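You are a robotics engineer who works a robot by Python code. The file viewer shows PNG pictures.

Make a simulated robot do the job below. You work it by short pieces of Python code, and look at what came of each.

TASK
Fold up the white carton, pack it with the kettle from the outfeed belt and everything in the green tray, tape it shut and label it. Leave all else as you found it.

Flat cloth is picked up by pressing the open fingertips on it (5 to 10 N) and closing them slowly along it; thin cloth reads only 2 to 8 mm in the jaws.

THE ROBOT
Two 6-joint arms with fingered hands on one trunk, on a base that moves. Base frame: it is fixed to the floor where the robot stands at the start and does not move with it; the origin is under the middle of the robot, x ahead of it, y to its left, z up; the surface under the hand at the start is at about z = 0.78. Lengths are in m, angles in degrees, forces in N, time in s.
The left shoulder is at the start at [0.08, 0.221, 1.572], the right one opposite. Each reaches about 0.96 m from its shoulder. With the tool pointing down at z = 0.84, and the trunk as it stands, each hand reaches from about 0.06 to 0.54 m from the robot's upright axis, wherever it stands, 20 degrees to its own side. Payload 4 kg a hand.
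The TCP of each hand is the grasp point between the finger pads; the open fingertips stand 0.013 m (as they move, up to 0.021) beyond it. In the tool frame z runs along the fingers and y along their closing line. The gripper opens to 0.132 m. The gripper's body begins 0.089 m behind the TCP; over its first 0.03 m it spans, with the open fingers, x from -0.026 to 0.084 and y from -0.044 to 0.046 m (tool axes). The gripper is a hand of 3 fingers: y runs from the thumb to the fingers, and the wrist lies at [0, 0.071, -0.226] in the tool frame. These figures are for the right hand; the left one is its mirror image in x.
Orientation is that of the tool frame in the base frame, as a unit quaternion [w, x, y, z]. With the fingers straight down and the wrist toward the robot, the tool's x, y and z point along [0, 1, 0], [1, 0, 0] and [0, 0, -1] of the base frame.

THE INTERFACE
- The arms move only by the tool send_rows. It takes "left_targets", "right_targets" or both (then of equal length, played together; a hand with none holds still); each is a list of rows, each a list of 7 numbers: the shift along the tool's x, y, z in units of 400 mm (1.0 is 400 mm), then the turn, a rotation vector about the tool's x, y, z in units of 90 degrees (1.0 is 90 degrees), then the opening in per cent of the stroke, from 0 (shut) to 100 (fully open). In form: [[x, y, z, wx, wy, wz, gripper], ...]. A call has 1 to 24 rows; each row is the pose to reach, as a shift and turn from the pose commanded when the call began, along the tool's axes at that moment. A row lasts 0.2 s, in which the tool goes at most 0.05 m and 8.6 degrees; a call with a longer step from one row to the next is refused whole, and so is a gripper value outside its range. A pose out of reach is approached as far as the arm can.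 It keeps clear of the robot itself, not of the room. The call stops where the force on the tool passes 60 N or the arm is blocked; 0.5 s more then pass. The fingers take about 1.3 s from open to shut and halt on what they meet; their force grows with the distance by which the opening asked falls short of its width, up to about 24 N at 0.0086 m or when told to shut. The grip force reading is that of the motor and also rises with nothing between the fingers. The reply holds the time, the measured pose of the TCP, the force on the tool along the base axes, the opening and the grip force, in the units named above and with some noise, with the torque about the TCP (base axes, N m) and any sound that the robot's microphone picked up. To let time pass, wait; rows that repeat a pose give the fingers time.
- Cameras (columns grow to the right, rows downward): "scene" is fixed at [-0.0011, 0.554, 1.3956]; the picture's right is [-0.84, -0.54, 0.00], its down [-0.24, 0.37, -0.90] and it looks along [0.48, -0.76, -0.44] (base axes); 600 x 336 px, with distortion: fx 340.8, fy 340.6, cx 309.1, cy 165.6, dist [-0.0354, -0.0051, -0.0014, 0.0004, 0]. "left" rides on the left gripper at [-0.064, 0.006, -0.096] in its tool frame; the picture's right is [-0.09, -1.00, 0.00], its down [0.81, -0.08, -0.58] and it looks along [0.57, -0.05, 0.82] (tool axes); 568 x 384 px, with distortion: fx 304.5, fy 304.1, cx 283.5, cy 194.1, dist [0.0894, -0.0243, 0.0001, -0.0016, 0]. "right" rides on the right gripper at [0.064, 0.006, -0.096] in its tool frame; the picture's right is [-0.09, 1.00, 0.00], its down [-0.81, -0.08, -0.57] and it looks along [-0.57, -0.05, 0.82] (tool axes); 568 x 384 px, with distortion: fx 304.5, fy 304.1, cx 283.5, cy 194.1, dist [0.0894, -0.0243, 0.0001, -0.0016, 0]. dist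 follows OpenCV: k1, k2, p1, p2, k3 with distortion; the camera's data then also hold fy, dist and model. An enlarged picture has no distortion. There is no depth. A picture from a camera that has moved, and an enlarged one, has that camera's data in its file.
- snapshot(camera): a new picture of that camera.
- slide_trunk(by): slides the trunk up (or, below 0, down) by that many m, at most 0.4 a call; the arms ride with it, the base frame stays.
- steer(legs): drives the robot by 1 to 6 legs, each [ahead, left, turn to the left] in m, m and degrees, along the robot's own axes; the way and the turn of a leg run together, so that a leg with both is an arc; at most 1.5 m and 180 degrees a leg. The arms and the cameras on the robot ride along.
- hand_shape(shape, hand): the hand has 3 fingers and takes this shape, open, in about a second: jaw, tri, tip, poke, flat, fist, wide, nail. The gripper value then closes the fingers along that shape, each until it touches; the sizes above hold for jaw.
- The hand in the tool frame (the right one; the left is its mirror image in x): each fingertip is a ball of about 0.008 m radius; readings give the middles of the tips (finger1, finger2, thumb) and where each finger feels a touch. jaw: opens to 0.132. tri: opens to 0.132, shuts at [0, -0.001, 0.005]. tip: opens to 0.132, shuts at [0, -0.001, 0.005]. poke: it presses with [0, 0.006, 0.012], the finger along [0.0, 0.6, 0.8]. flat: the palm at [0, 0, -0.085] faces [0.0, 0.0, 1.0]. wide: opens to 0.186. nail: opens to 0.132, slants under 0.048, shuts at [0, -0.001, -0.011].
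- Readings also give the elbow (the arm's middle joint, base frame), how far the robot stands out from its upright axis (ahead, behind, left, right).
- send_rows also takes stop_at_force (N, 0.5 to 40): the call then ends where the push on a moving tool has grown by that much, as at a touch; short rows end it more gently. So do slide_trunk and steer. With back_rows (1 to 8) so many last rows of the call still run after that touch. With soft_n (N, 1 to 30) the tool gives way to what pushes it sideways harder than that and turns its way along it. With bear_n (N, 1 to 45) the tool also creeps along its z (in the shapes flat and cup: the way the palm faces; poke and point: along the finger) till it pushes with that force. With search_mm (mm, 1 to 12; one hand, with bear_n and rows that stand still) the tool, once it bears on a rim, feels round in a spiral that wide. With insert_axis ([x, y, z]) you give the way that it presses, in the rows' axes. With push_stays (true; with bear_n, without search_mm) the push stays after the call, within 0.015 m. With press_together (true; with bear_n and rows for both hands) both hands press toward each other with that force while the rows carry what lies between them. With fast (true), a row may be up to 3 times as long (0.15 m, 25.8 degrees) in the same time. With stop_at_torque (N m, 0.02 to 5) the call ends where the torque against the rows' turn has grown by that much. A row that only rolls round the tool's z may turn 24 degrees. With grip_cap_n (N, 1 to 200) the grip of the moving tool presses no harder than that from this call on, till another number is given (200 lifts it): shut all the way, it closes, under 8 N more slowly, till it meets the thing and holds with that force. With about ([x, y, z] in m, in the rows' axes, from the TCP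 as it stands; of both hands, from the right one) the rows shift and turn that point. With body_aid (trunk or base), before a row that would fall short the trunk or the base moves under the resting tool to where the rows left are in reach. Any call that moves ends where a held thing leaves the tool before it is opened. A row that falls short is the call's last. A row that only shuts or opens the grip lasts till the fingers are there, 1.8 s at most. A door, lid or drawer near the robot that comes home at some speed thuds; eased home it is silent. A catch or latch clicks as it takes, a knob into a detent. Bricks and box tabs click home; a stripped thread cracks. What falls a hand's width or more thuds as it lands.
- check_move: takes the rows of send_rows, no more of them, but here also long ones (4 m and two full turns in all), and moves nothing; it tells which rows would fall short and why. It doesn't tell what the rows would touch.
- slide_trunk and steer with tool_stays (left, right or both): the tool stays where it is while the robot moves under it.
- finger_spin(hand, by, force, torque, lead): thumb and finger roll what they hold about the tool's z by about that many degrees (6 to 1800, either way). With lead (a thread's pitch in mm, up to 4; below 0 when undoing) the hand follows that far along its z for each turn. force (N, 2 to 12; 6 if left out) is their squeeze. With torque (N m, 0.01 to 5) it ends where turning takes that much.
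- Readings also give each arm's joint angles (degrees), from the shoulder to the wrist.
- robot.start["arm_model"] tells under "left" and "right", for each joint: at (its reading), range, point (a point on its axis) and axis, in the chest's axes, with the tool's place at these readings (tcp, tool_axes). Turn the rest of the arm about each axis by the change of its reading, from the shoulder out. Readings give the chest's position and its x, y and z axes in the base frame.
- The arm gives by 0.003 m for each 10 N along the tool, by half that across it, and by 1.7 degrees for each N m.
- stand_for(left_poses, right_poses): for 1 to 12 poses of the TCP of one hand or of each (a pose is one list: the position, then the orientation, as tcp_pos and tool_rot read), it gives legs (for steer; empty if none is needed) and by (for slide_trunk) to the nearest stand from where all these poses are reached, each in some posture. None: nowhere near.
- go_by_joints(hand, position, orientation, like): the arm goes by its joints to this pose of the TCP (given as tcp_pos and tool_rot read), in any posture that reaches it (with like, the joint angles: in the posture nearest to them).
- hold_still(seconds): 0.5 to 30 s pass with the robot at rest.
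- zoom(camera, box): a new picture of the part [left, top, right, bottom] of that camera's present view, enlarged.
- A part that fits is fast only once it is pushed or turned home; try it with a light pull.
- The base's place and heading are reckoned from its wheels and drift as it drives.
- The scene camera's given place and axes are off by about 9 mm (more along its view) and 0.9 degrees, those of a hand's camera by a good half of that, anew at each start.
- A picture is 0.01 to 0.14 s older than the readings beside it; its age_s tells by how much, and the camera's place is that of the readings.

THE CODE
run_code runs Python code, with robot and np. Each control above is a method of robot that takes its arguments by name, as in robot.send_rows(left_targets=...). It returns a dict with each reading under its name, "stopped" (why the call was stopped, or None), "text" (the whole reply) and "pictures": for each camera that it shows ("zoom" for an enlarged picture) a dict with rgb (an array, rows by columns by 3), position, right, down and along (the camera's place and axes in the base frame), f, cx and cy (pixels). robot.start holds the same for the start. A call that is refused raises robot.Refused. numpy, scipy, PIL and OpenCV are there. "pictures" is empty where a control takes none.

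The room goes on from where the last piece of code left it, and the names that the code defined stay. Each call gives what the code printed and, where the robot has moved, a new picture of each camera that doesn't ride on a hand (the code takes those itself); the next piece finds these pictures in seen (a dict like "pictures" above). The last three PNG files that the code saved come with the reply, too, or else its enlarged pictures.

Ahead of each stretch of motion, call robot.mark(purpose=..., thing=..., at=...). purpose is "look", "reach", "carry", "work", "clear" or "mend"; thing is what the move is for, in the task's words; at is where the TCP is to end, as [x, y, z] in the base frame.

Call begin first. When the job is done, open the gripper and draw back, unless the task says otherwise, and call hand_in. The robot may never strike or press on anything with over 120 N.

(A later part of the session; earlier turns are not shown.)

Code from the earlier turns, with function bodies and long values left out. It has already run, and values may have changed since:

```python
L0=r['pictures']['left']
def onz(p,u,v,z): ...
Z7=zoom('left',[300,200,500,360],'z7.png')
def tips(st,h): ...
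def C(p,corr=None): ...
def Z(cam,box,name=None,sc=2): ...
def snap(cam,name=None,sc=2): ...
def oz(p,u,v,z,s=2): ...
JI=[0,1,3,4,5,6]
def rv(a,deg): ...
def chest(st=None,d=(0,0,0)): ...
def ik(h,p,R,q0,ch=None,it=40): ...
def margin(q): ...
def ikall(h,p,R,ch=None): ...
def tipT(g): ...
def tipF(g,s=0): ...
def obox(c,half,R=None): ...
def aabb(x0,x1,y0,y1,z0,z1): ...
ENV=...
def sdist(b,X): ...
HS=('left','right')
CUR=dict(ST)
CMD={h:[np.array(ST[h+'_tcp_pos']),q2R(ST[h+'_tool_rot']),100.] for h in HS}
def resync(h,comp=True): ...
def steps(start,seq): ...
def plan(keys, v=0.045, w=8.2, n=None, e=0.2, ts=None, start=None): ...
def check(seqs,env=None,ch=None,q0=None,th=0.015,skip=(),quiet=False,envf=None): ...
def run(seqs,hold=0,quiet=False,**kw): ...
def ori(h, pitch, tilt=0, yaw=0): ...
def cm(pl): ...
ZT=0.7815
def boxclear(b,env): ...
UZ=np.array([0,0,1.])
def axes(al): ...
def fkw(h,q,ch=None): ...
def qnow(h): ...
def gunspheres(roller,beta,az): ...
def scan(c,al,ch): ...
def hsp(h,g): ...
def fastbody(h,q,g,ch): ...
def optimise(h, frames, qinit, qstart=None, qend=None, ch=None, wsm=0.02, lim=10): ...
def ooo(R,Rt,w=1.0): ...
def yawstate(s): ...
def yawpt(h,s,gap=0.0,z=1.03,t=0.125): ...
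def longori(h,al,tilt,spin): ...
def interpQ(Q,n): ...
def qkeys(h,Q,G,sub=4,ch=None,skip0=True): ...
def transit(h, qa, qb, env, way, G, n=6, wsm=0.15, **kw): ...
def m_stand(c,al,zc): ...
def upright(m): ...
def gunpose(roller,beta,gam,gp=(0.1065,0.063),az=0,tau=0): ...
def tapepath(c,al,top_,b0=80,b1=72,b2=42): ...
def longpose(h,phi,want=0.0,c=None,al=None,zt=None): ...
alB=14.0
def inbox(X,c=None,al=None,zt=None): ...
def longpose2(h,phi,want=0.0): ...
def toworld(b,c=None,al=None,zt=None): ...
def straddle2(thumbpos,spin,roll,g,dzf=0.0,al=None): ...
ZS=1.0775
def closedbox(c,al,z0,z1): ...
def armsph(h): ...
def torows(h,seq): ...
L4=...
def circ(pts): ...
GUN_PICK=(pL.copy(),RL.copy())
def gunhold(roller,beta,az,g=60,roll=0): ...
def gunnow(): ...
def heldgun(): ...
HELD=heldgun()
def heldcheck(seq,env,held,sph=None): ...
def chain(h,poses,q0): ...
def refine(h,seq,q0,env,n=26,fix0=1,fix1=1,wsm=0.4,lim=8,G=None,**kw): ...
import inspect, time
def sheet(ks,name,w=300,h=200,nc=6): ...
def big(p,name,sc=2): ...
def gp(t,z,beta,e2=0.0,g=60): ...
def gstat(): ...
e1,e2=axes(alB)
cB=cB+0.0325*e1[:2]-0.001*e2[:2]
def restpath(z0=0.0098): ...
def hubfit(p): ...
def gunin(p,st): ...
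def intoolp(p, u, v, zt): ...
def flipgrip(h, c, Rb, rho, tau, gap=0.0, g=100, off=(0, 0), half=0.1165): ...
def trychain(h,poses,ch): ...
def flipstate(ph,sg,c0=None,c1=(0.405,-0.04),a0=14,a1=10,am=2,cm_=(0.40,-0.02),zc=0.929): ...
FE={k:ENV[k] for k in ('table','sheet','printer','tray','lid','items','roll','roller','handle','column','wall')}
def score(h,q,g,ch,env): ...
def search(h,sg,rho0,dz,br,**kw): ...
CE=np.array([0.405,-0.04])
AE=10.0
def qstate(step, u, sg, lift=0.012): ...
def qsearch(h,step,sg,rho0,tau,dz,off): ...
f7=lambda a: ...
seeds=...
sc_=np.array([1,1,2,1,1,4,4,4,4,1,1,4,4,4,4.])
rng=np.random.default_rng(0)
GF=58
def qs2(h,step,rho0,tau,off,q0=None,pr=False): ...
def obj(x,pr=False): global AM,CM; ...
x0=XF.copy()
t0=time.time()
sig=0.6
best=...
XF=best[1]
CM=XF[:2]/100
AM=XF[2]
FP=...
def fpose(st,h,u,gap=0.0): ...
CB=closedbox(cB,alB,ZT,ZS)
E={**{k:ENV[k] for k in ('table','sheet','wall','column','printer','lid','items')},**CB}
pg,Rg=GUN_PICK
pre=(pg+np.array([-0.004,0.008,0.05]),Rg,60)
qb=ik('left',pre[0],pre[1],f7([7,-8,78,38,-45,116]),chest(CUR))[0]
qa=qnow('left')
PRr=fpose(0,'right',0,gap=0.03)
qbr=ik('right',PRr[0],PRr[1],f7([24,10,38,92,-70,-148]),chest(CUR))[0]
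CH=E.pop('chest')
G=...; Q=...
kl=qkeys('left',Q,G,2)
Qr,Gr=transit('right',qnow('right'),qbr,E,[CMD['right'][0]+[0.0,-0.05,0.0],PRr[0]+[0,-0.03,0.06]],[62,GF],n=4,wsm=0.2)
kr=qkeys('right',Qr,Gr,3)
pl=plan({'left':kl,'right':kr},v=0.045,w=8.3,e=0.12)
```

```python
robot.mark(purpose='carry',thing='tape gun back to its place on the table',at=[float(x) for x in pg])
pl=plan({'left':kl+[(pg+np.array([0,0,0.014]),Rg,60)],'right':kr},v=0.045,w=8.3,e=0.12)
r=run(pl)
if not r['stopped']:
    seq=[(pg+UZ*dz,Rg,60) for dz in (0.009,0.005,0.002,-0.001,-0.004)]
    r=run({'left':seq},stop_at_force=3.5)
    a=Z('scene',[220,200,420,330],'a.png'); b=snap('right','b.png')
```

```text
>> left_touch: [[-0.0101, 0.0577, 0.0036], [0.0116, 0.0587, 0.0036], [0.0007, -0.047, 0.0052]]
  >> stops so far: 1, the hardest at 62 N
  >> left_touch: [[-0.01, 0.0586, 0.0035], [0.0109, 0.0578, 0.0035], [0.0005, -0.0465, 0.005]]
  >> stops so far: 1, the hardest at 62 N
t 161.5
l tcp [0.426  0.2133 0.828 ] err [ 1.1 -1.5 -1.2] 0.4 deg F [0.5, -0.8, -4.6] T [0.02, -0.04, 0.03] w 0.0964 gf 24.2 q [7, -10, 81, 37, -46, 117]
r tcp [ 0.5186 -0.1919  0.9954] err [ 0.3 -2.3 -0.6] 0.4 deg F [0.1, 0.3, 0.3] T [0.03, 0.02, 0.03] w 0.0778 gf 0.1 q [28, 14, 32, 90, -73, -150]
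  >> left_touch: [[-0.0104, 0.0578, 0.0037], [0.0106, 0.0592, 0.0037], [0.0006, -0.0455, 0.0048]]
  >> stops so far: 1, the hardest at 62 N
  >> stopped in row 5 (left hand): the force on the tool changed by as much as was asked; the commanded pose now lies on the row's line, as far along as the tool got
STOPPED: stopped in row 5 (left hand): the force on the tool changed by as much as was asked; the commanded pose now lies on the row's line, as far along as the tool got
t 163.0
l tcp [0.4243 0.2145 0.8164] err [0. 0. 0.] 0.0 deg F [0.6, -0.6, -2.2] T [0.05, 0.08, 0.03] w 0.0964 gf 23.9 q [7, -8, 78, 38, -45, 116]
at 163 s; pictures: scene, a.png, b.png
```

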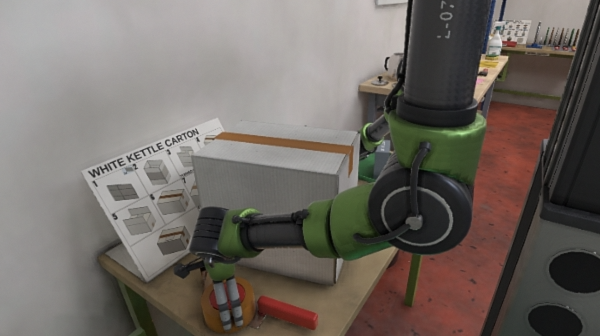

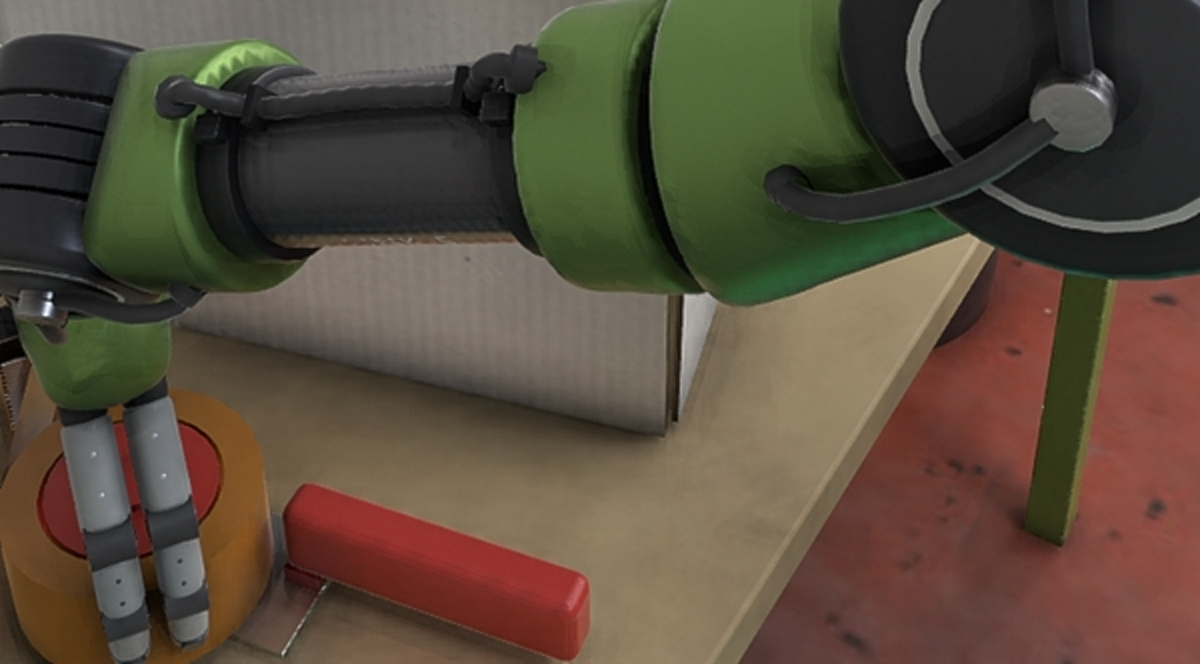

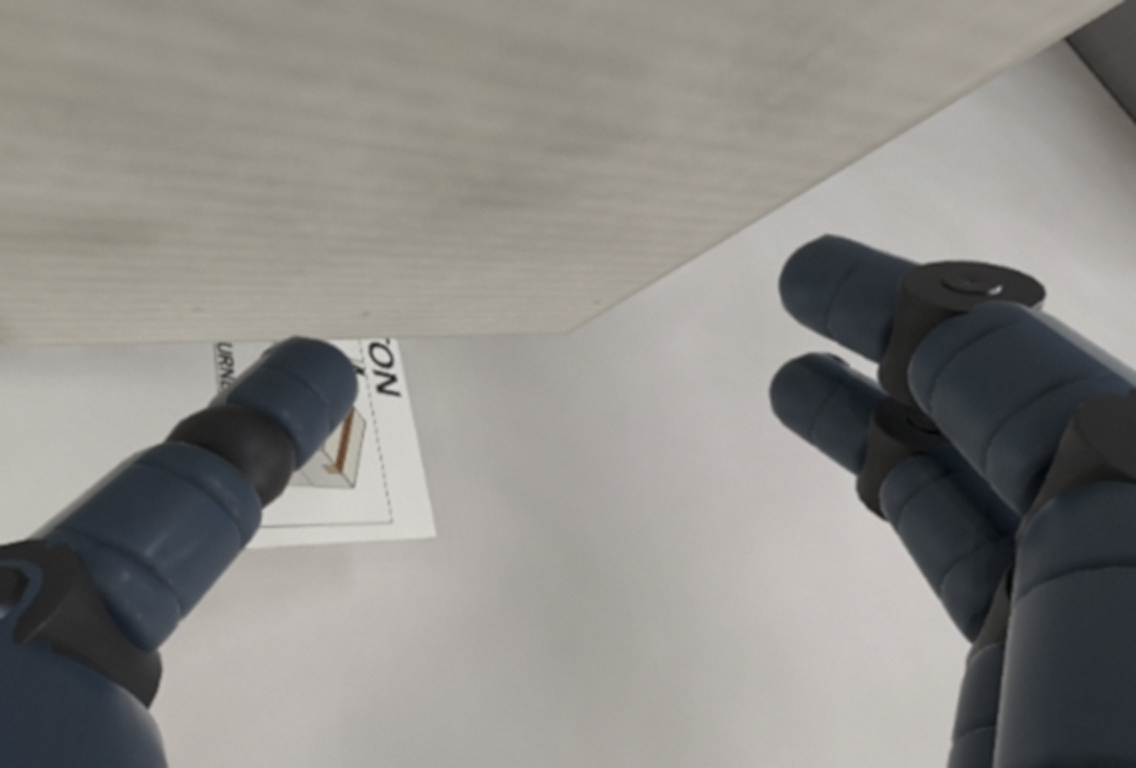

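```python
resync('right'); p,R,g=CMD['left']
PRl=fpose(0,'left',0,gap=0.025); qbl=ik('left',PRl[0],PRl[1],f7([6,-11,58,144,-92,27]),chest(CUR))[0]
E2={**E,**{k:ENV[k] for k in('roll','roller','handle')}}
up=(p+UZ*0.055,R,90); qa=ik('left',up[0],up[1],qnow('left'),chest(CUR))[0]
Q,G=transit('left',qa,qbl,E2,[[0.44,0.20,0.93],[0.46,0.16,0.98]],[90,70,GF,GF],n=6,wsm=0.25)
kl=qkeys('left',Q,G,2); kl[-1]=PRl
for q in Q: print(q[JI].round(),fkw('left',q)[0].round(3))
op=[(p,R,75),(p,R,88),(p+UZ*0.002,R,90)]
pl=plan({'left':[(p+UZ*0.02,R,90),up]+kl},v=0.04,w=8.2,e=0.15,start={'left':op[-1]}); pl['left']=op+pl['left']
check(pl,env=E2,th=0.03)
if cm(pl):
    robot.mark(purpose='reach',thing='white carton: left wall, to turn it over',at=[float(x) for x in PRl[0]])
    r=run(pl)
    a=snap('scene','a.png'); b=snap('left','b.png')
```

```text
[  7. -11.  91.  33. -53. 123.] [0.424 0.215 0.871]
[ 11. -10.  88.  49. -57. 109.] [0.443 0.192 0.881]
[ 14.  -9.  84.  65. -62.  95.] [0.456 0.172 0.891]
[ 18.  -9.  80.  81. -66.  81.] [0.468 0.158 0.906]
[ 20.  -9.  75.  97. -71.  67.] [0.481 0.152 0.929]
[ 20.  -9.  69. 113. -77.  54.] [0.482 0.142 0.957]
[ 18. -10.  64. 127. -86.  42.] [0.467 0.13  0.984]
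[ 14. -11.  58. 139. -96.  31.] [0.441 0.123 1.003]
left 18 rows; margin (np.float64(19.3), 'J6', 17) ikerr 0.0000 dq 10 end [14, -11, 58, 139, -96, 31] {'table': (0.022, 'tip', 0), 'roll': (-0.02, 'tip', 0), 'roller': (-0.018, 'tip', 2), 'carton': (0.018, 'tip', 12)}
  >> stops so far: 1, the hardest at 62 N
t 168.3
l tcp [0.4408 0.1235 1.0029] err [ 0.1  0.6 -0. ] 0.7 deg F [0.8, 0.1, -0.1] T [0.03, 0.01, 0.04] w 0.0769 gf 0.0 q [14, -11, 58, 139, -96, 30]
at 168 s; pictures: scene, a.png, b.png
```

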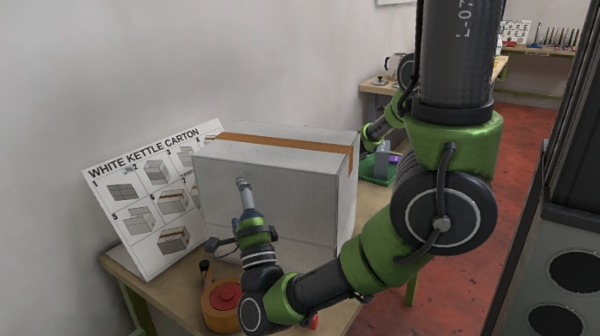

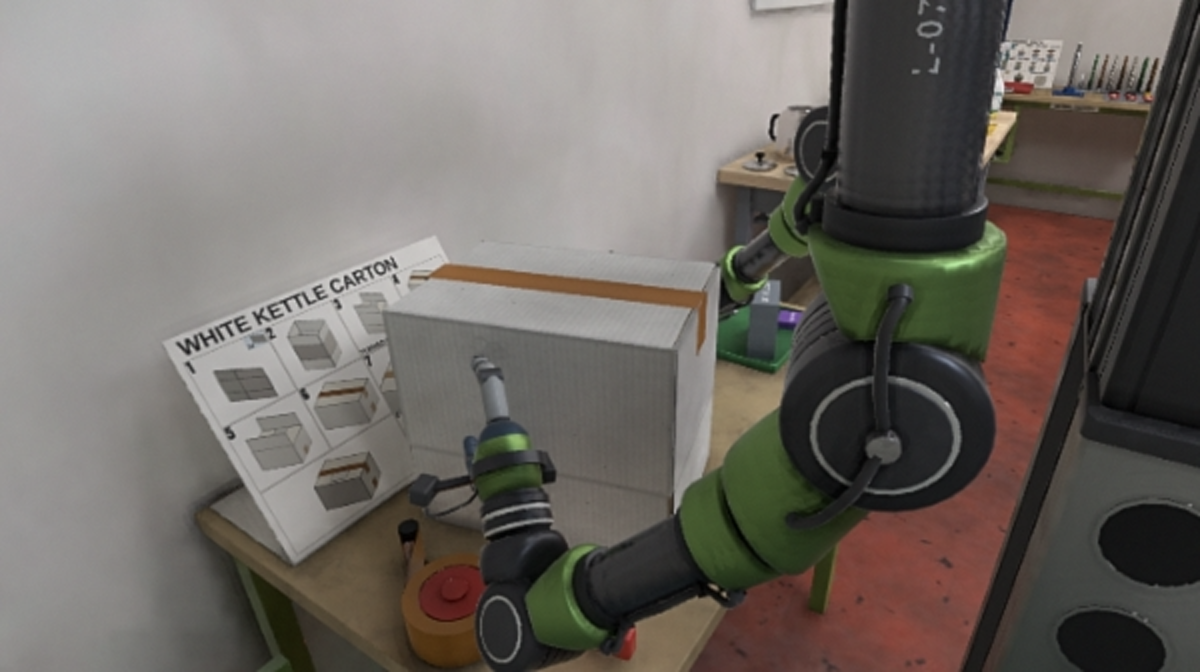

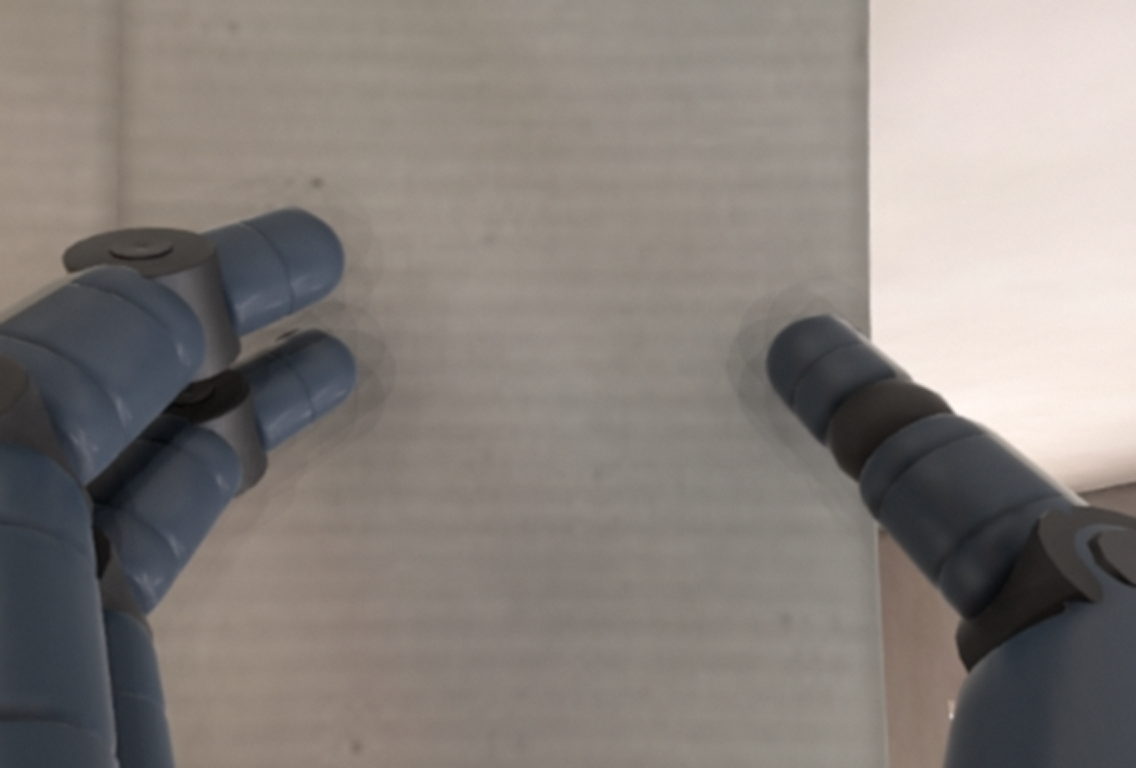

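```python
A=Z('scene',[180,110,370,215],'a.png')
for nm,(u,v) in [('NL',(676,350)),('FL',(384,309)),('FR',(484,241)),('NR',(718,264))]: print(nm,inbox(oz(a,u,v,ZS+0.001),zt=ZS)[0].round(4))
for h in HS: print(h,inbox(tips(CUR,h),zt=ZS).round(4).tolist())
for st in (0,1):
    for h in HS:
        p,R,g=fpose(st,h,0); c,Rb,_=qstate(st,0,1); print(st,h,[((p+R@x-c)@Rb).round(4).tolist() for x in (tipT(g),tipF(g,1),tipF(g,-1))])
```

```text
NL [-0.1638  0.1137  0.001 ]
FL [0.1688 0.1104 0.001 ]
FR [ 0.1655 -0.1218  0.001 ]
NR [-0.1631 -0.1212  0.001 ]
left [[0.047, 0.1652, -0.1185], [0.029, 0.1508, -0.1217], [0.0302, 0.1531, -0.0282]]
right [[0.0021, -0.157, -0.0428], [0.0155, -0.1762, -0.0357], [0.0579, -0.1593, -0.1207]]
0 left [[0.0307, 0.1265, 0.1199], [0.0277, 0.1257, 0.0256], [0.0465, 0.1405, 0.0279]]
0 right [[0.0583, -0.1265, 0.028], [0.0018, -0.1258, 0.1035], [0.0164, -0.1434, 0.1108]]
1 left [[0.0543, 0.1265, 0.0915], [0.0446, 0.1258, -0.0024], [0.0621, 0.1422, -0.0012]]
1 right [[0.0836, -0.1265, 0.0014], [0.0224, -0.1257, 0.0731], [0.0392, -0.1392, 0.0836]]
at 168 s; pictures: a.png
```

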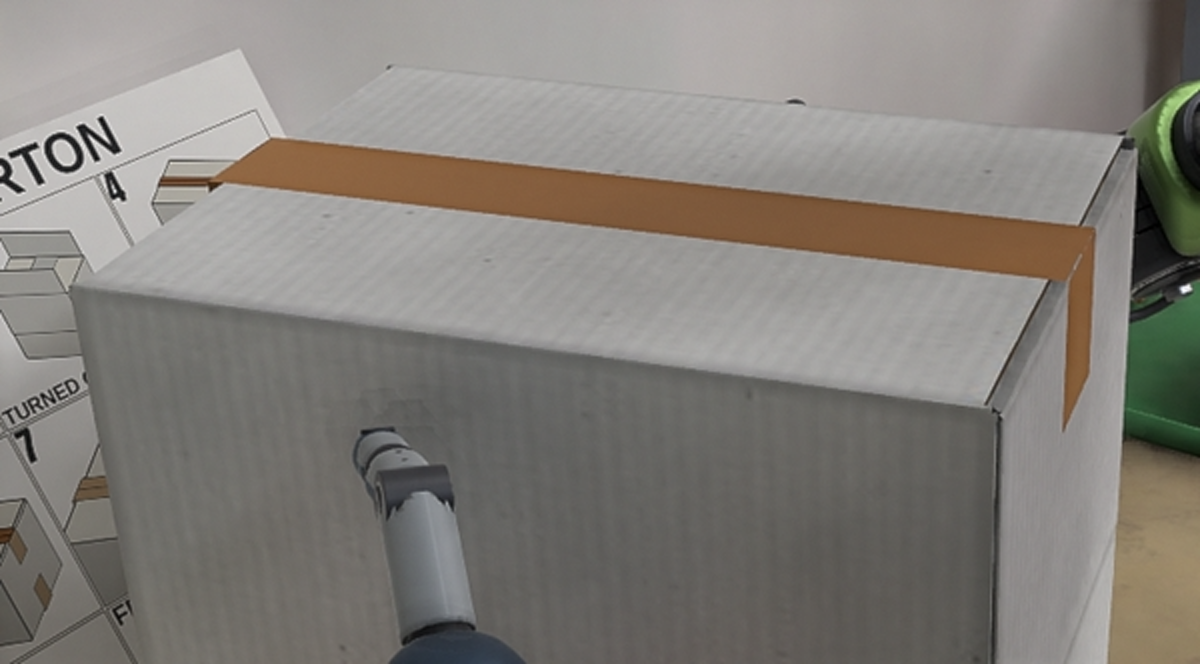

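```python
cB=cB+0.0018*e1[:2]-0.004*e2[:2]
pl=plan({h:[fpose(0,h,0,gap=0.002),fpose(0,h,0,gap=-0.005)] for h in HS},v=0.012,e=0.25)
robot.mark(purpose='reach',thing='white carton: squeeze the long walls',at=[float(x) for x in pl['left'][-1][0]])
r=run(pl,hold=1)
for h in HS: print(h,inbox(tips(CUR,h),zt=ZS).round(4).tolist())
```

```text
>> left_touch: [-, [0.0154, 0.0493, 0.0142], [0.0053, -0.0527, 0.0129]]
  >> right_touch: [[0.0157, 0.0491, 0.014], -, [0.0048, -0.0523, 0.0131]]
  >> stops so far: 1, the hardest at 62 N
t 169.8
l tcp [0.4471 0.0962 1.0045] err [-3.6  5.9  1.6] 0.9 deg F [-6.4, 22.1, -0.4] T [0.03, -0.1, -0.01] w 0.0758 gf 0.0 q [5, -11, 58, 145, -93, 25]
r tcp [ 0.5156 -0.1659  0.9967] err [ 3.1 -6.8  0.7] 0.9 deg F [5.7, -21.2, 0.3] T [-0.09, 0.18, -0.11] w 0.0767 gf 0.1 q [24, 10, 38, 92, -70, -148]
left [[0.0446, 0.1411, -0.1169], [0.0258, 0.1272, -0.121], [0.028, 0.1292, -0.0266]]
right [[0.0026, -0.1281, -0.0433], [0.0173, -0.1458, -0.0355], [0.0588, -0.1301, -0.1188]]
at 170 s; pictures: scene
```

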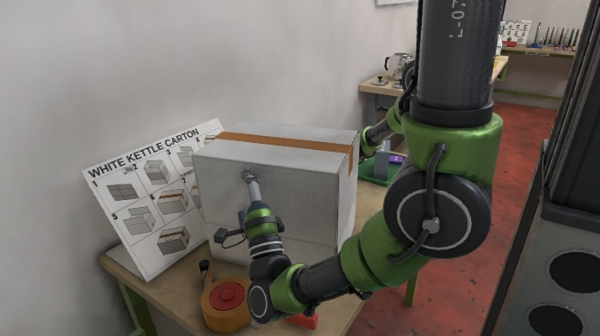

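```python
def swing(st,gap0,gap1,n=24,zend=0.0):
    us=np.r_[np.linspace(0,0.08,3)[1:],np.linspace(0.08,0.9,n-4)[1:],np.linspace(0.9,1,4)[1:]]
    pl={h:[] for h in HS}
    for u in us:
        for h in HS:
            p,R,g=fpose(st,h,u,gap=np.interp(u,[0,0.08],[gap0,gap1])); pl[h].append((p+UZ*zend*np.clip((u-0.9)/0.1,0,1),R,g))
    return pl
pl=swing(0,-0.005,-0.003,zend=0.001); print([steps(tuple(CMD[h]),pl[h]) for h in HS])
check(pl,env=FE,th=0.03)
if cm(pl):
    robot.mark(purpose='work',thing='white carton: first quarter turn',at=[float(x) for x in pl['left'][-1][0]])
    r=run(pl); a=snap('scene','a.png')
```

```text
[(np.float64(0.013201971324507518), np.float64(5.422008194165312)), (np.float64(0.012701262510931316), np.float64(5.422008194165312))]
left 24 rows; margin (np.float64(18.6), 'J5', 0) ikerr 0.0002 dq 8 end [16, -3, 74, 71, -53, 146] {}
right 24 rows; margin (np.float64(15.5), 'J6', 20) ikerr 0.0001 dq 9 end [10, 5, 72, 31, -99, -38] {}
  >> left_touch: [-, [0.0157, 0.0482, 0.0138], [0.0052, -0.053, 0.0137]]
  >> right_touch: [[0.0158, 0.0482, 0.0136], -, [0.0051, -0.052, 0.0137]]
  >> stops so far: 1, the hardest at 62 N
t 175.1
l tcp [0.4809 0.1408 0.9206] err [1.1 6.2 3.2] 0.7 deg F [0.3, 17.2, 1.9] T [-0.08, 0.16, 0.0] w 0.0768 gf 0.1 q [17, -3, 75, 71, -54, 145]
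r tcp [ 0.4967 -0.1292  0.9177] err [ 2.  -3.2 -0. ] 0.6 deg F [1.2, -17.5, -2.2] T [-0.15, -0.12, 0.1] w 0.0759 gf 0.4 q [10, 4, 73, 30, -99, -37]
at 175 s; pictures: scene, a.png
```

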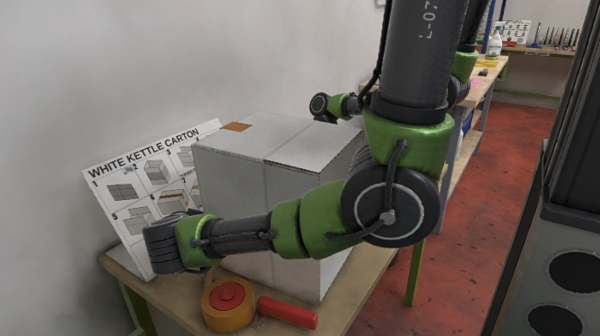

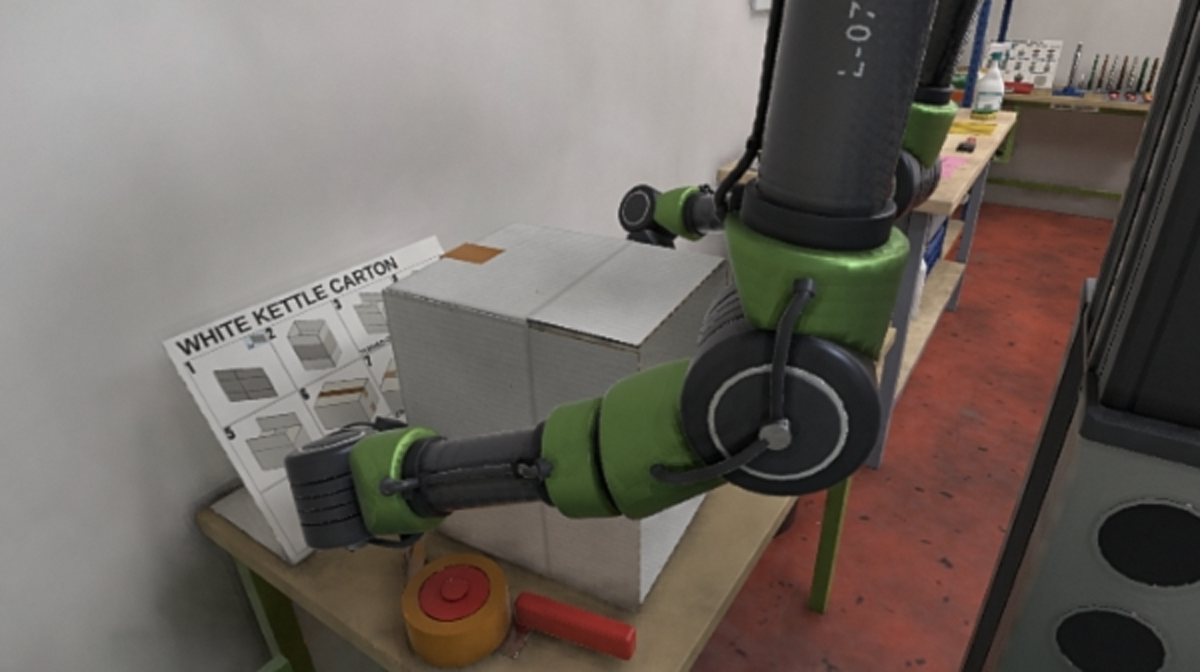

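```python
for nm,(u,v) in [('closed L',(384,289)),('closed R',(512,223)),('open L',(641,346)),('open R',(727,262))]:
    X=oz(a,u,v,ZT+0.333+0.002); print(nm,inbox(X,c=CM,al=AM)[0].round(4))
def regrip(h,s):
    c,Rb,_=qstate(1,0,1); f0,f1=FP[0,h],FP[1,h]
    rho=(f0['rho']-90)*(1-s)+f1['rho']*s; tau=f0['tau']*(1-s)+f1['tau']*s; off=np.array([f0['off'][1],-f0['off'][0]])*(1-s)+f1['off']*s
    return lambda gap: flipgrip(h,c,Rb,rho,tau,gap=gap,g=GF,off=off)
ss=[(0,0.004),(0.0,0.010),(0.04,0.015),(0.11,0.017),(0.19,0.017),(0.275,0.017),(0.36,0.017),(0.445,0.017),(0.53,0.017),(0.615,0.017),(0.70,0.017),(0.785,0.017),(0.87,0.016),(0.94,0.014),(0.985,0.010),(1,0.005),(1,0.001),(1,-0.002),(1,-0.003)]
pl={h:[regrip(h,s)(gp_) for s,gp_ in ss] for h in HS}; print([steps(tuple(CMD[h]),pl[h]) for h in HS])
c,Rb,hf=qstate(1,0,1); check(pl,env={**FE,'carton':obox(c,hf,Rb)},th=0.03,skip=('tip','fing','thumb'))
if cm(pl):
    robot.mark(purpose='reach',thing='white carton: grip anew for the second quarter turn',at=[float(x) for x in pl['left'][-1][0]])
    r=run(pl)
    for h in HS: print(h,((tips(CUR,h)-c)@Rb).round(4).tolist())
```

```text
closed L [0.1473 0.118  0.04  ]
closed R [ 0.1502 -0.12    0.04  ]
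open L [-0.1479  0.1176  0.04  ]
open R [-0.1514 -0.1025  0.04  ]
[(np.float64(0.007216342345200503), np.float64(7.317143169878007)), (np.float64(0.00707106781186546), np.float64(8.035244980728967))]
left 19 rows; margin (np.float64(17.9), 'J6', 15) ikerr 0.0001 dq 10 end [18, -7, 55, 134, -96, 38] {}
right 19 rows; margin (np.float64(15.8), 'J6', 1) ikerr 0.0001 dq 12 end [21, 3, 49, 91, -66, -152] {'carton': (0.022, 'cam', 0)}
  >> left_touch: [-, [0.0163, 0.0501, 0.0137], [0.0051, -0.0511, 0.0131]]
  >> right_touch: [[0.0165, 0.048, 0.0145], -, [0.0054, -0.0529, 0.013]]
  >> stops so far: 1, the hardest at 62 N
t 179.5
l tcp [0.4571 0.1381 0.9941] err [-0.6  5.2  1.9] 1.0 deg F [-1.8, 17.0, 0.6] T [-0.17, -0.16, 0.03] w 0.0758 gf 0.1 q [19, -7, 55, 134, -98, 38]
r tcp [ 0.4871 -0.1306  0.9862] err [ 3.3 -4.1  0.1] 0.4 deg F [1.5, -16.2, -1.2] T [-0.12, 0.16, -0.01] w 0.0762 gf 0.0 q [22, 3, 50, 91, -66, -152]
left [[0.0627, 0.1434, 0.0019], [0.0453, 0.1277, -0.0004], [0.0535, 0.129, 0.0929]]
right [[0.0257, -0.1266, 0.0733], [0.0423, -0.1394, 0.0834], [0.0865, -0.128, 0.0015]]
at 179 s; pictures: scene
```

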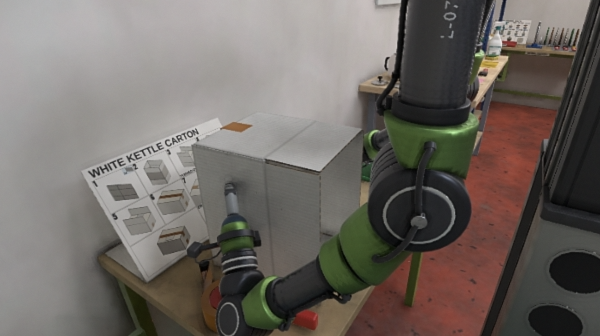

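```python
pl=swing(1,-0.003,-0.003,zend=0.0005); print([steps(tuple(CMD[h]),pl[h]) for h in HS])
check(pl,env=FE,th=0.03)
if cm(pl):
    robot.mark(purpose='work',thing='white carton: second quarter turn, onto its taped bottom',at=[float(x) for x in pl['left'][-1][0]])
    r=run(pl); a=snap('scene','a.png'); b=snap('left','b.png'); c_=snap('right','c.png')
```

```text
[(np.float64(0.01524140038140114), np.float64(5.425528108894391)), (np.float64(0.014052829300795879), np.float64(5.425528108894393))]
left 24 rows; margin (np.float64(17.1), 'J7', 22) ikerr 0.0002 dq 8 end [7, -11, 79, 65, -40, 154] {}
right 24 rows; margin (np.float64(16.5), 'J6', 20) ikerr 0.0001 dq 7 end [19, 17, 41, 29, -95, -68] {}
  >> left_touch: [-, [0.0162, 0.0488, 0.0141], [0.005, -0.0518, 0.0127]]
  >> right_touch: [[0.016, 0.0483, 0.0142], -, [0.0053, -0.0528, 0.013]]
  >> stops so far: 1, the hardest at 62 N
t 184.9
l tcp [0.4273 0.1026 0.8818] err [1.  6.3 2. ] 1.1 deg F [-1.4, 19.1, 0.3] T [0.04, -0.04, -0.01] w 0.0761 gf 0.0 q [8, -12, 80, 66, -40, 152]
r tcp [ 0.4681 -0.1671  0.8777] err [ 2.5 -5.6  2.2] 0.8 deg F [2.0, -19.1, -1.9] T [-0.28, 0.01, 0.39] w 0.077 gf 0.1 q [19, 16, 44, 28, -96, -68]
at 185 s; pictures: scene, a.png, b.png, c.png
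```

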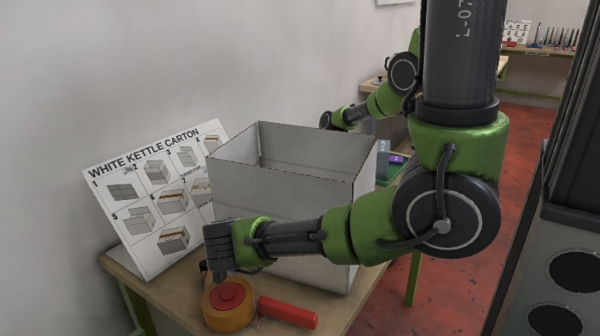

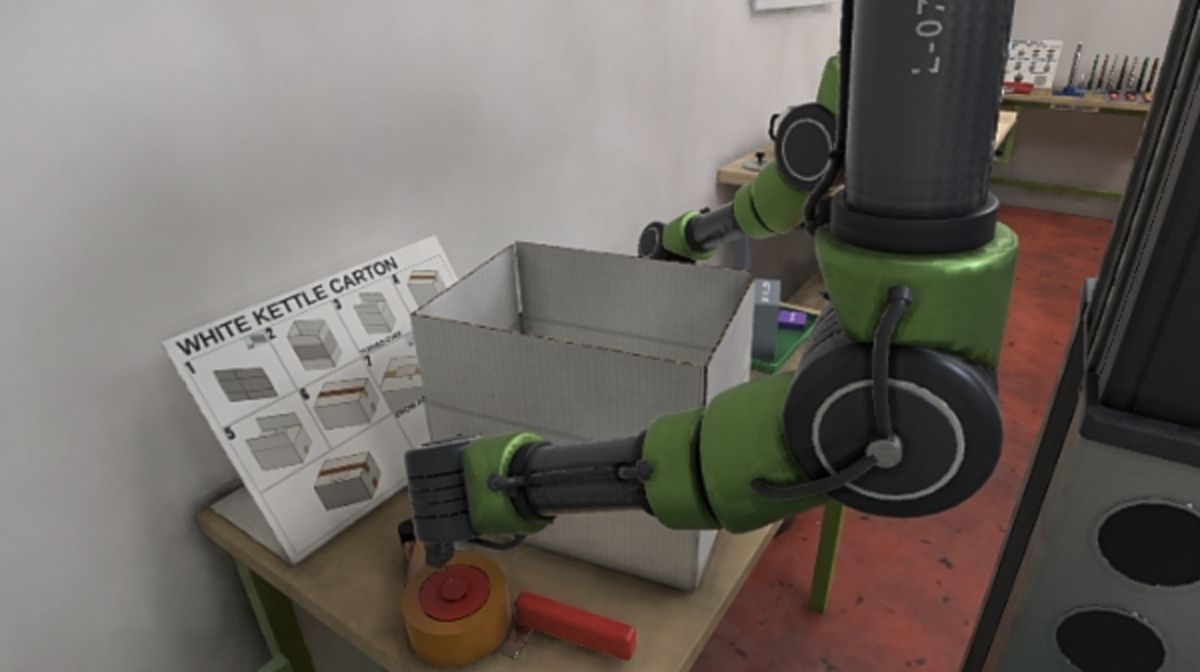

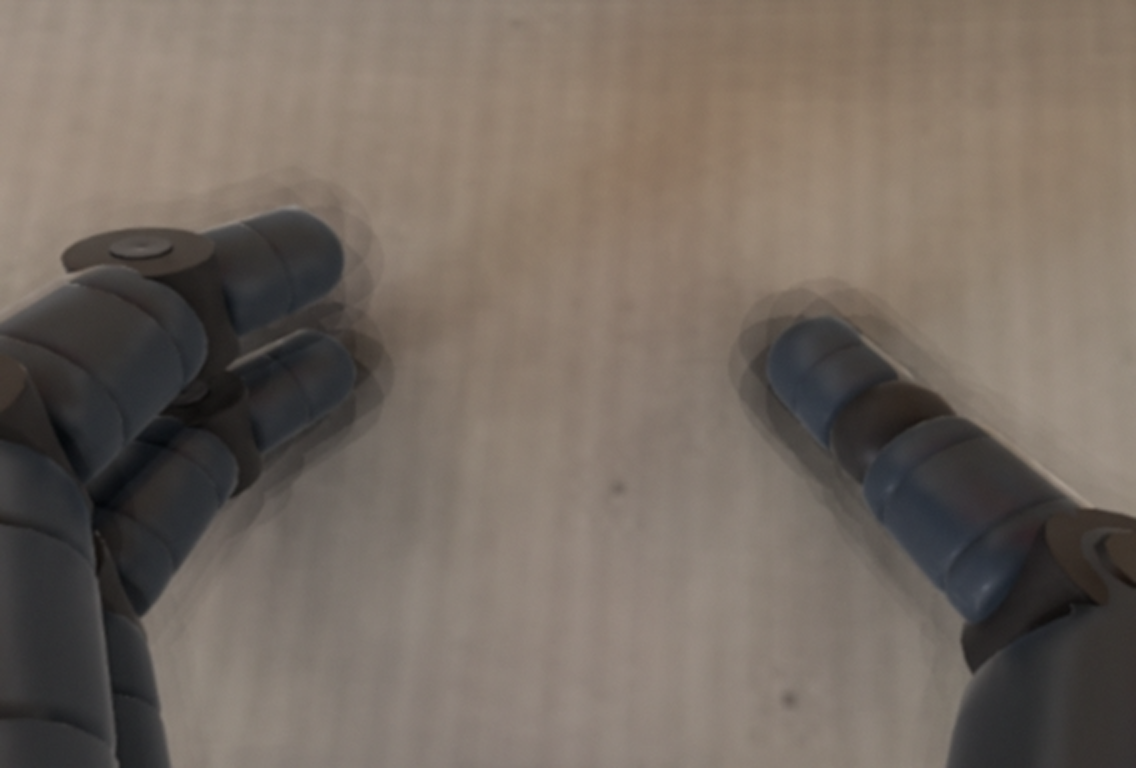

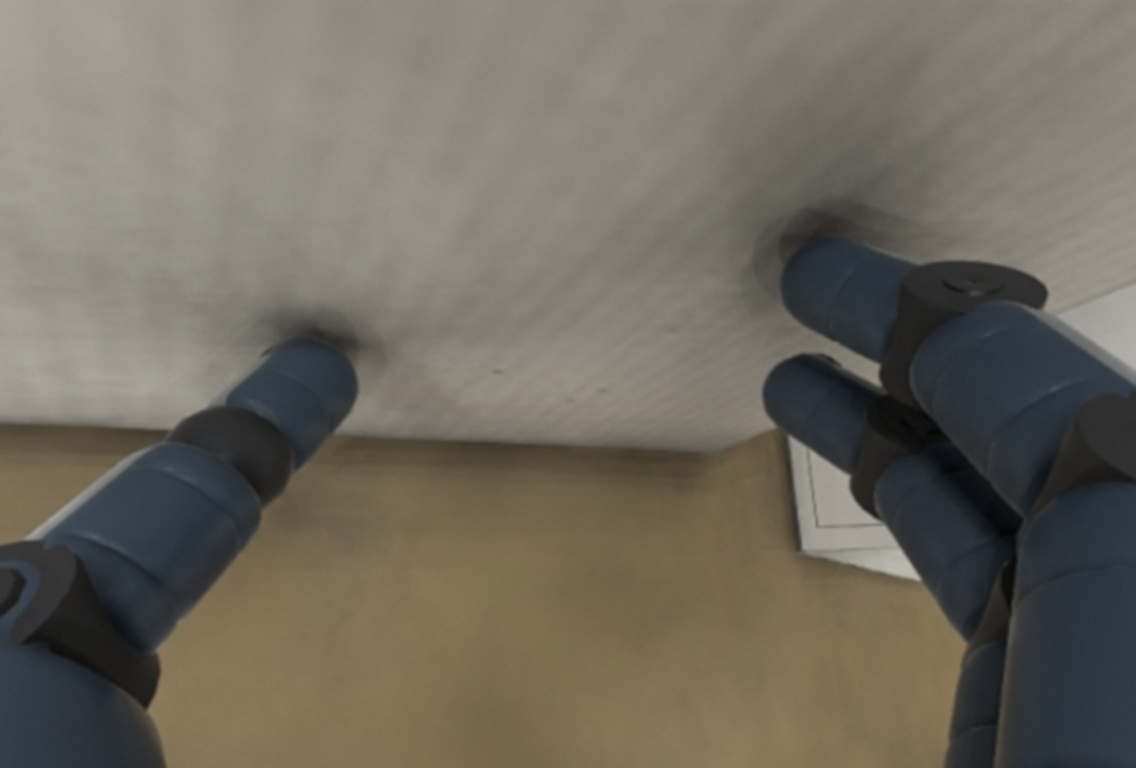

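```python
big(L0,'a.png'); big(Z7,'b.png'); big(L4,'c.png')
print(C(L0)['position'])
for z in (0.3,0.4,0.5,0.6,0.7): print(z,onz(C(L0),390,275,z).round(3))
```

```text
[0.657  0.1447 1.1002]
0.3 [0.143 1.053 0.3  ]
0.4 [0.207 0.94  0.4  ]
0.5 [0.272 0.826 0.5  ]
0.6 [0.336 0.713 0.6  ]
0.7 [0.4   0.599 0.7  ]
at 185 s; pictures: a.png, b.png, c.png
```

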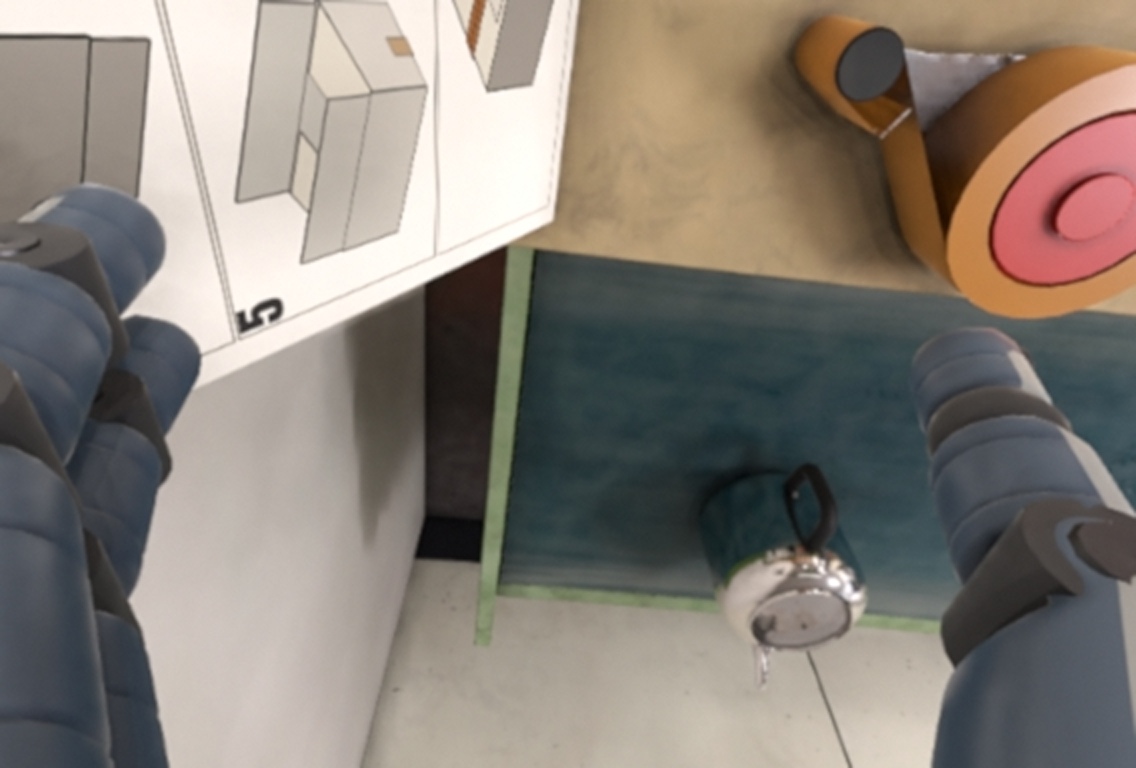

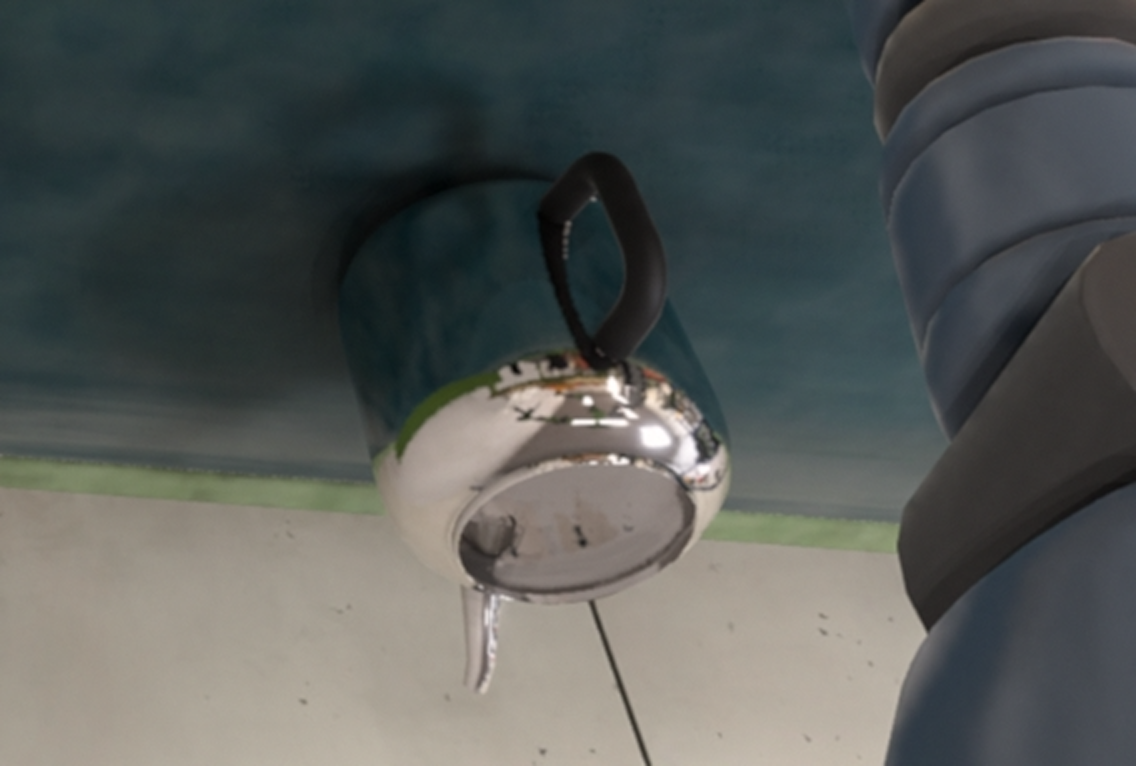

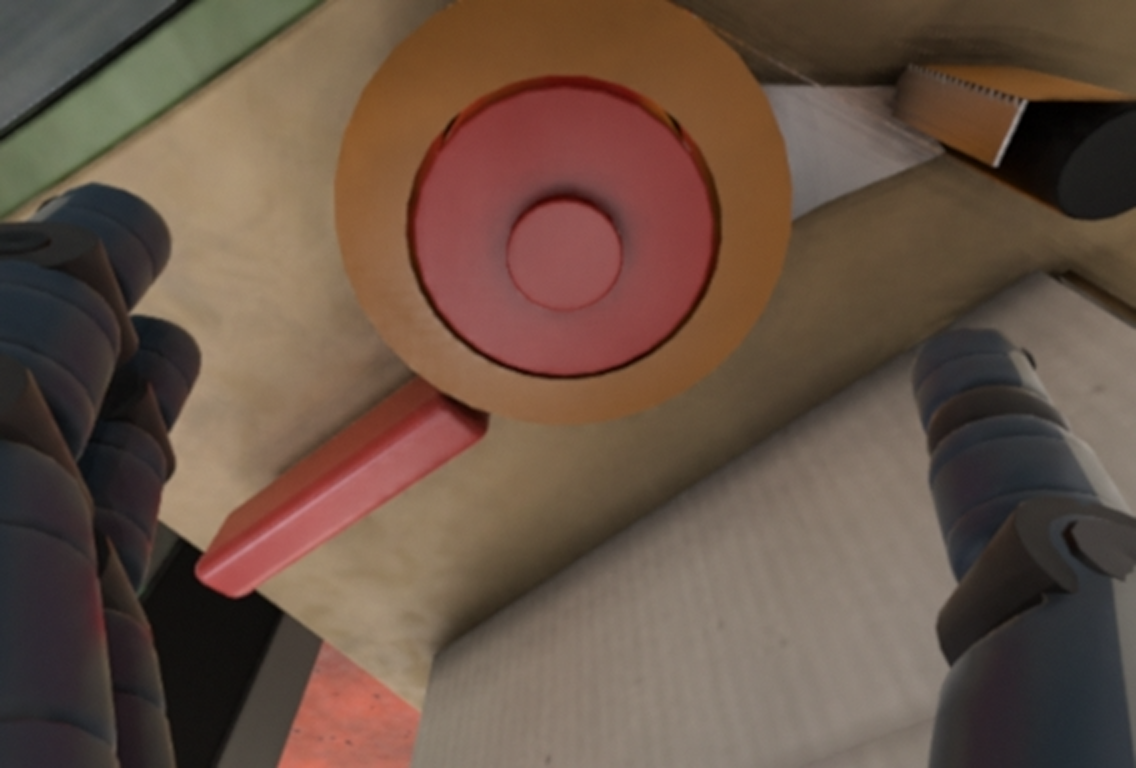

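```python
cB=CE.copy(); alB=AE; e1,e2=axes(alB); ZRIM=ZT+0.297
E={**FE,'label':ENV['label'],'carton':obox([cB[0],cB[1],(ZT+ZRIM)/2],[0.167,0.118,(ZRIM-ZT)/2],rv(UZ,alB))}
goal={'left':(np.array([0.36,0.38,0.97]),ori('left',10,0,-15),100),'right':(np.array([0.47,-0.36,0.99]),ori('right',12,0,-10),80)}
keys={}
for h in HS:
    rel=fpose(1,h,1,gap=0.02); rel=(rel[0]+UZ*0.003,rel[1],rel[2]); qa=ik(h,rel[0],rel[1],qnow(h),chest(CUR))[0]
    qb=ikall(h,goal[h][0],goal[h][1],chest(CUR))[0]
    Q,G=transit(h,qa,qb,E,[(rel[0]+goal[h][0])/2+UZ*0.02],[GF,goal[h][2]],n=5,wsm=0.25)
    keys[h]=[fpose(1,h,1,gap=0.005),rel]+qkeys(h,Q,G,2); keys[h][-1]=goal[h]; print(h,qa[JI].round(),qb[JI].round())
rel={h:[fpose(1,h,1,gap=g_) for g_ in (0.001,0.008)] for h in HS}
pl=plan({h:keys[h][1:] for h in HS},v=0.04,w=8.2,start={h:rel[h][-1] for h in HS})
pl={h:rel[h]+pl[h] for h in HS}
check(pl,env=E,th=0.03)
if cm(pl):
    robot.mark(purpose='reach',thing='kettle on the outfeed belt (left hand) and the green tray (right hand)',at=[float(x) for x in goal['left'][0]])
    r=run(pl); KL1=snap('left','a.png'); TR1=snap('right','b.png'); SC1=Z('scene',[190,105,410,310],'c.png')
```

```text
left [ 12. -11.  80.  65. -44. 151.] [  28.   -4.  102.   -8. -127.  -16.]
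right [ 21.  20.  37.  27. -95. -71.] [  19.    9.   90.   -5. -127.  -11.]
left 30 rows; margin (np.float64(-11.7), 'J6', 29) ikerr 0.0002 dq 9 end [28, -4, 102, -8, -127, -16] {'carton': (0.001, 'tip', 0), 'roll': (0.019, 'tip', 9)}
right 30 rows; margin (np.float64(-11.7), 'J6', 29) ikerr 0.0002 dq 4 end [19, 9, 90, -5, -127, -11] {'carton': (0.001, 'tip', 0)}
left hand would fall short: row 22, 23, 24 (row 22: joint 5 at its end (1 is at the shoulder); short by 0.009 m and 3.0 degrees; no clear posture reaches the last pose from here; it does with the base 0.2 m ahead and 0.0 to the left; it does with the tool turned by [13.0, -8.0, 2.0] degrees about the base axes; with body_aid the robot looks for a place from which the rows are in reach)
right hand would fall short: row 20, 21, 22, 23, 24 (row 20: joint 5 at its end (1 is at the shoulder); short by 0.005 m and 1.0 degrees; no clear posture reaches the last pose from here; it does with the base 0.45 m ahead and 0.0 to the left; it does with the tool turned by [-3.0, -15.0, 0.0] degrees about the base axes; with body_aid the robot looks for a place from which the rows are in reach)
at 185 s; pictures: scene
```

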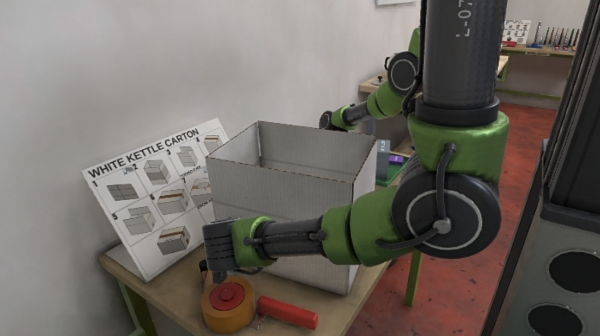

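```python
CAMP={'left':np.array([-0.064,0.006,-0.096]),'right':np.array([0.064,0.006,-0.096])}
CAMA={'left':np.array([0.57,-0.05,0.82]),'right':np.array([-0.57,-0.05,0.82])}
def viewres(h,X,dist,tcp=None,wt=10):
    def res(t,R):
        v=np.array(X)-(t+R@CAMP[h]); d=np.linalg.norm(v)
        return np.r_[(v/d-R@CAMA[h]/np.linalg.norm(CAMA[h]))*25,(d-dist)*60,(t-tcp)*wt if tcp is not None else []]
    return res
keys={}; goal={}
for h,X,dist,tcp,g in [('left',[0.34,0.72,0.62],0.48,np.array([0.38,0.42,0.92]),100),('right',[0.52,-0.58,0.80],0.36,np.array([0.47,-0.42,1.0]),80)]:
    rel=fpose(1,h,1,gap=0.02); rel=(rel[0]+UZ*0.003,rel[1],rel[2]); qa=ik(h,rel[0],rel[1],qnow(h),chest(CUR))[0]
    Q,c=optimise(h,[dict(g=g,env=E,res=viewres(h,X,dist,tcp,40),mtip=0.05,mf=0.05,m=0.04)],[qa],qa,None,wsm=0.03,lim=12); qb=Q[0]; t,R=fkw(h,qb); goal[h]=(t,R,g)
    print(h,qa[JI].round(),qb[JI].round(),t.round(3),'z',R[:,2].round(2),'y',R[:,1].round(2),viewres(h,X,dist)(t,R).round(1))
    Q,G=transit(h,qa,qb,E,[(rel[0]+t)/2+UZ*0.02],[GF,g],n=5,wsm=0.25)
    keys[h]=[rel]+qkeys(h,Q,G,2)
rel={h:[fpose(1,h,1,gap=g_) for g_ in (0.001,0.008)] for h in HS}
pl=plan(keys,v=0.04,w=8.2,start={h:rel[h][-1] for h in HS})
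pl={h:rel[h]+pl[h] for h in HS}
check(pl,env=E,th=0.03); print(cm(pl))
```

```text
left [ 12. -11.  80.  65. -44. 151.] [ 24. -20.  84.  -3. -21.  71.] [0.38  0.452 0.891] z [ 0.38  0.84 -0.38] y [-0.51  0.54  0.67] [0.  0.1 0.1 1.2]
right [ 21.  20.  37.  27. -95. -71.] [  32.   -0.   98.    6. -103.   -5.] [ 0.479 -0.427  0.983] z [ 0.56 -0.16 -0.81] y [ 0.71 -0.41  0.57] [-0.1 -0.   0.  -0.1]
left 23 rows; margin (np.float64(18.9), 'J7', 0) ikerr 0.0001 dq 5 end [24, -20, 84, -3, -21, 71] {'carton': (0.001, 'tip', 0), 'roll': (0.013, 'tip', 8), 'handle': (0.019, 'tip', 6), 'roller': (0.019, 'tip', 8)}
right 23 rows; margin (np.float64(11.9), 'J6', 21) ikerr 0.0002 dq 4 end [32, 0, 98, 6, -103, -5] {'carton': (0.001, 'tip', 0)}
True
at 185 s; pictures: scene
```

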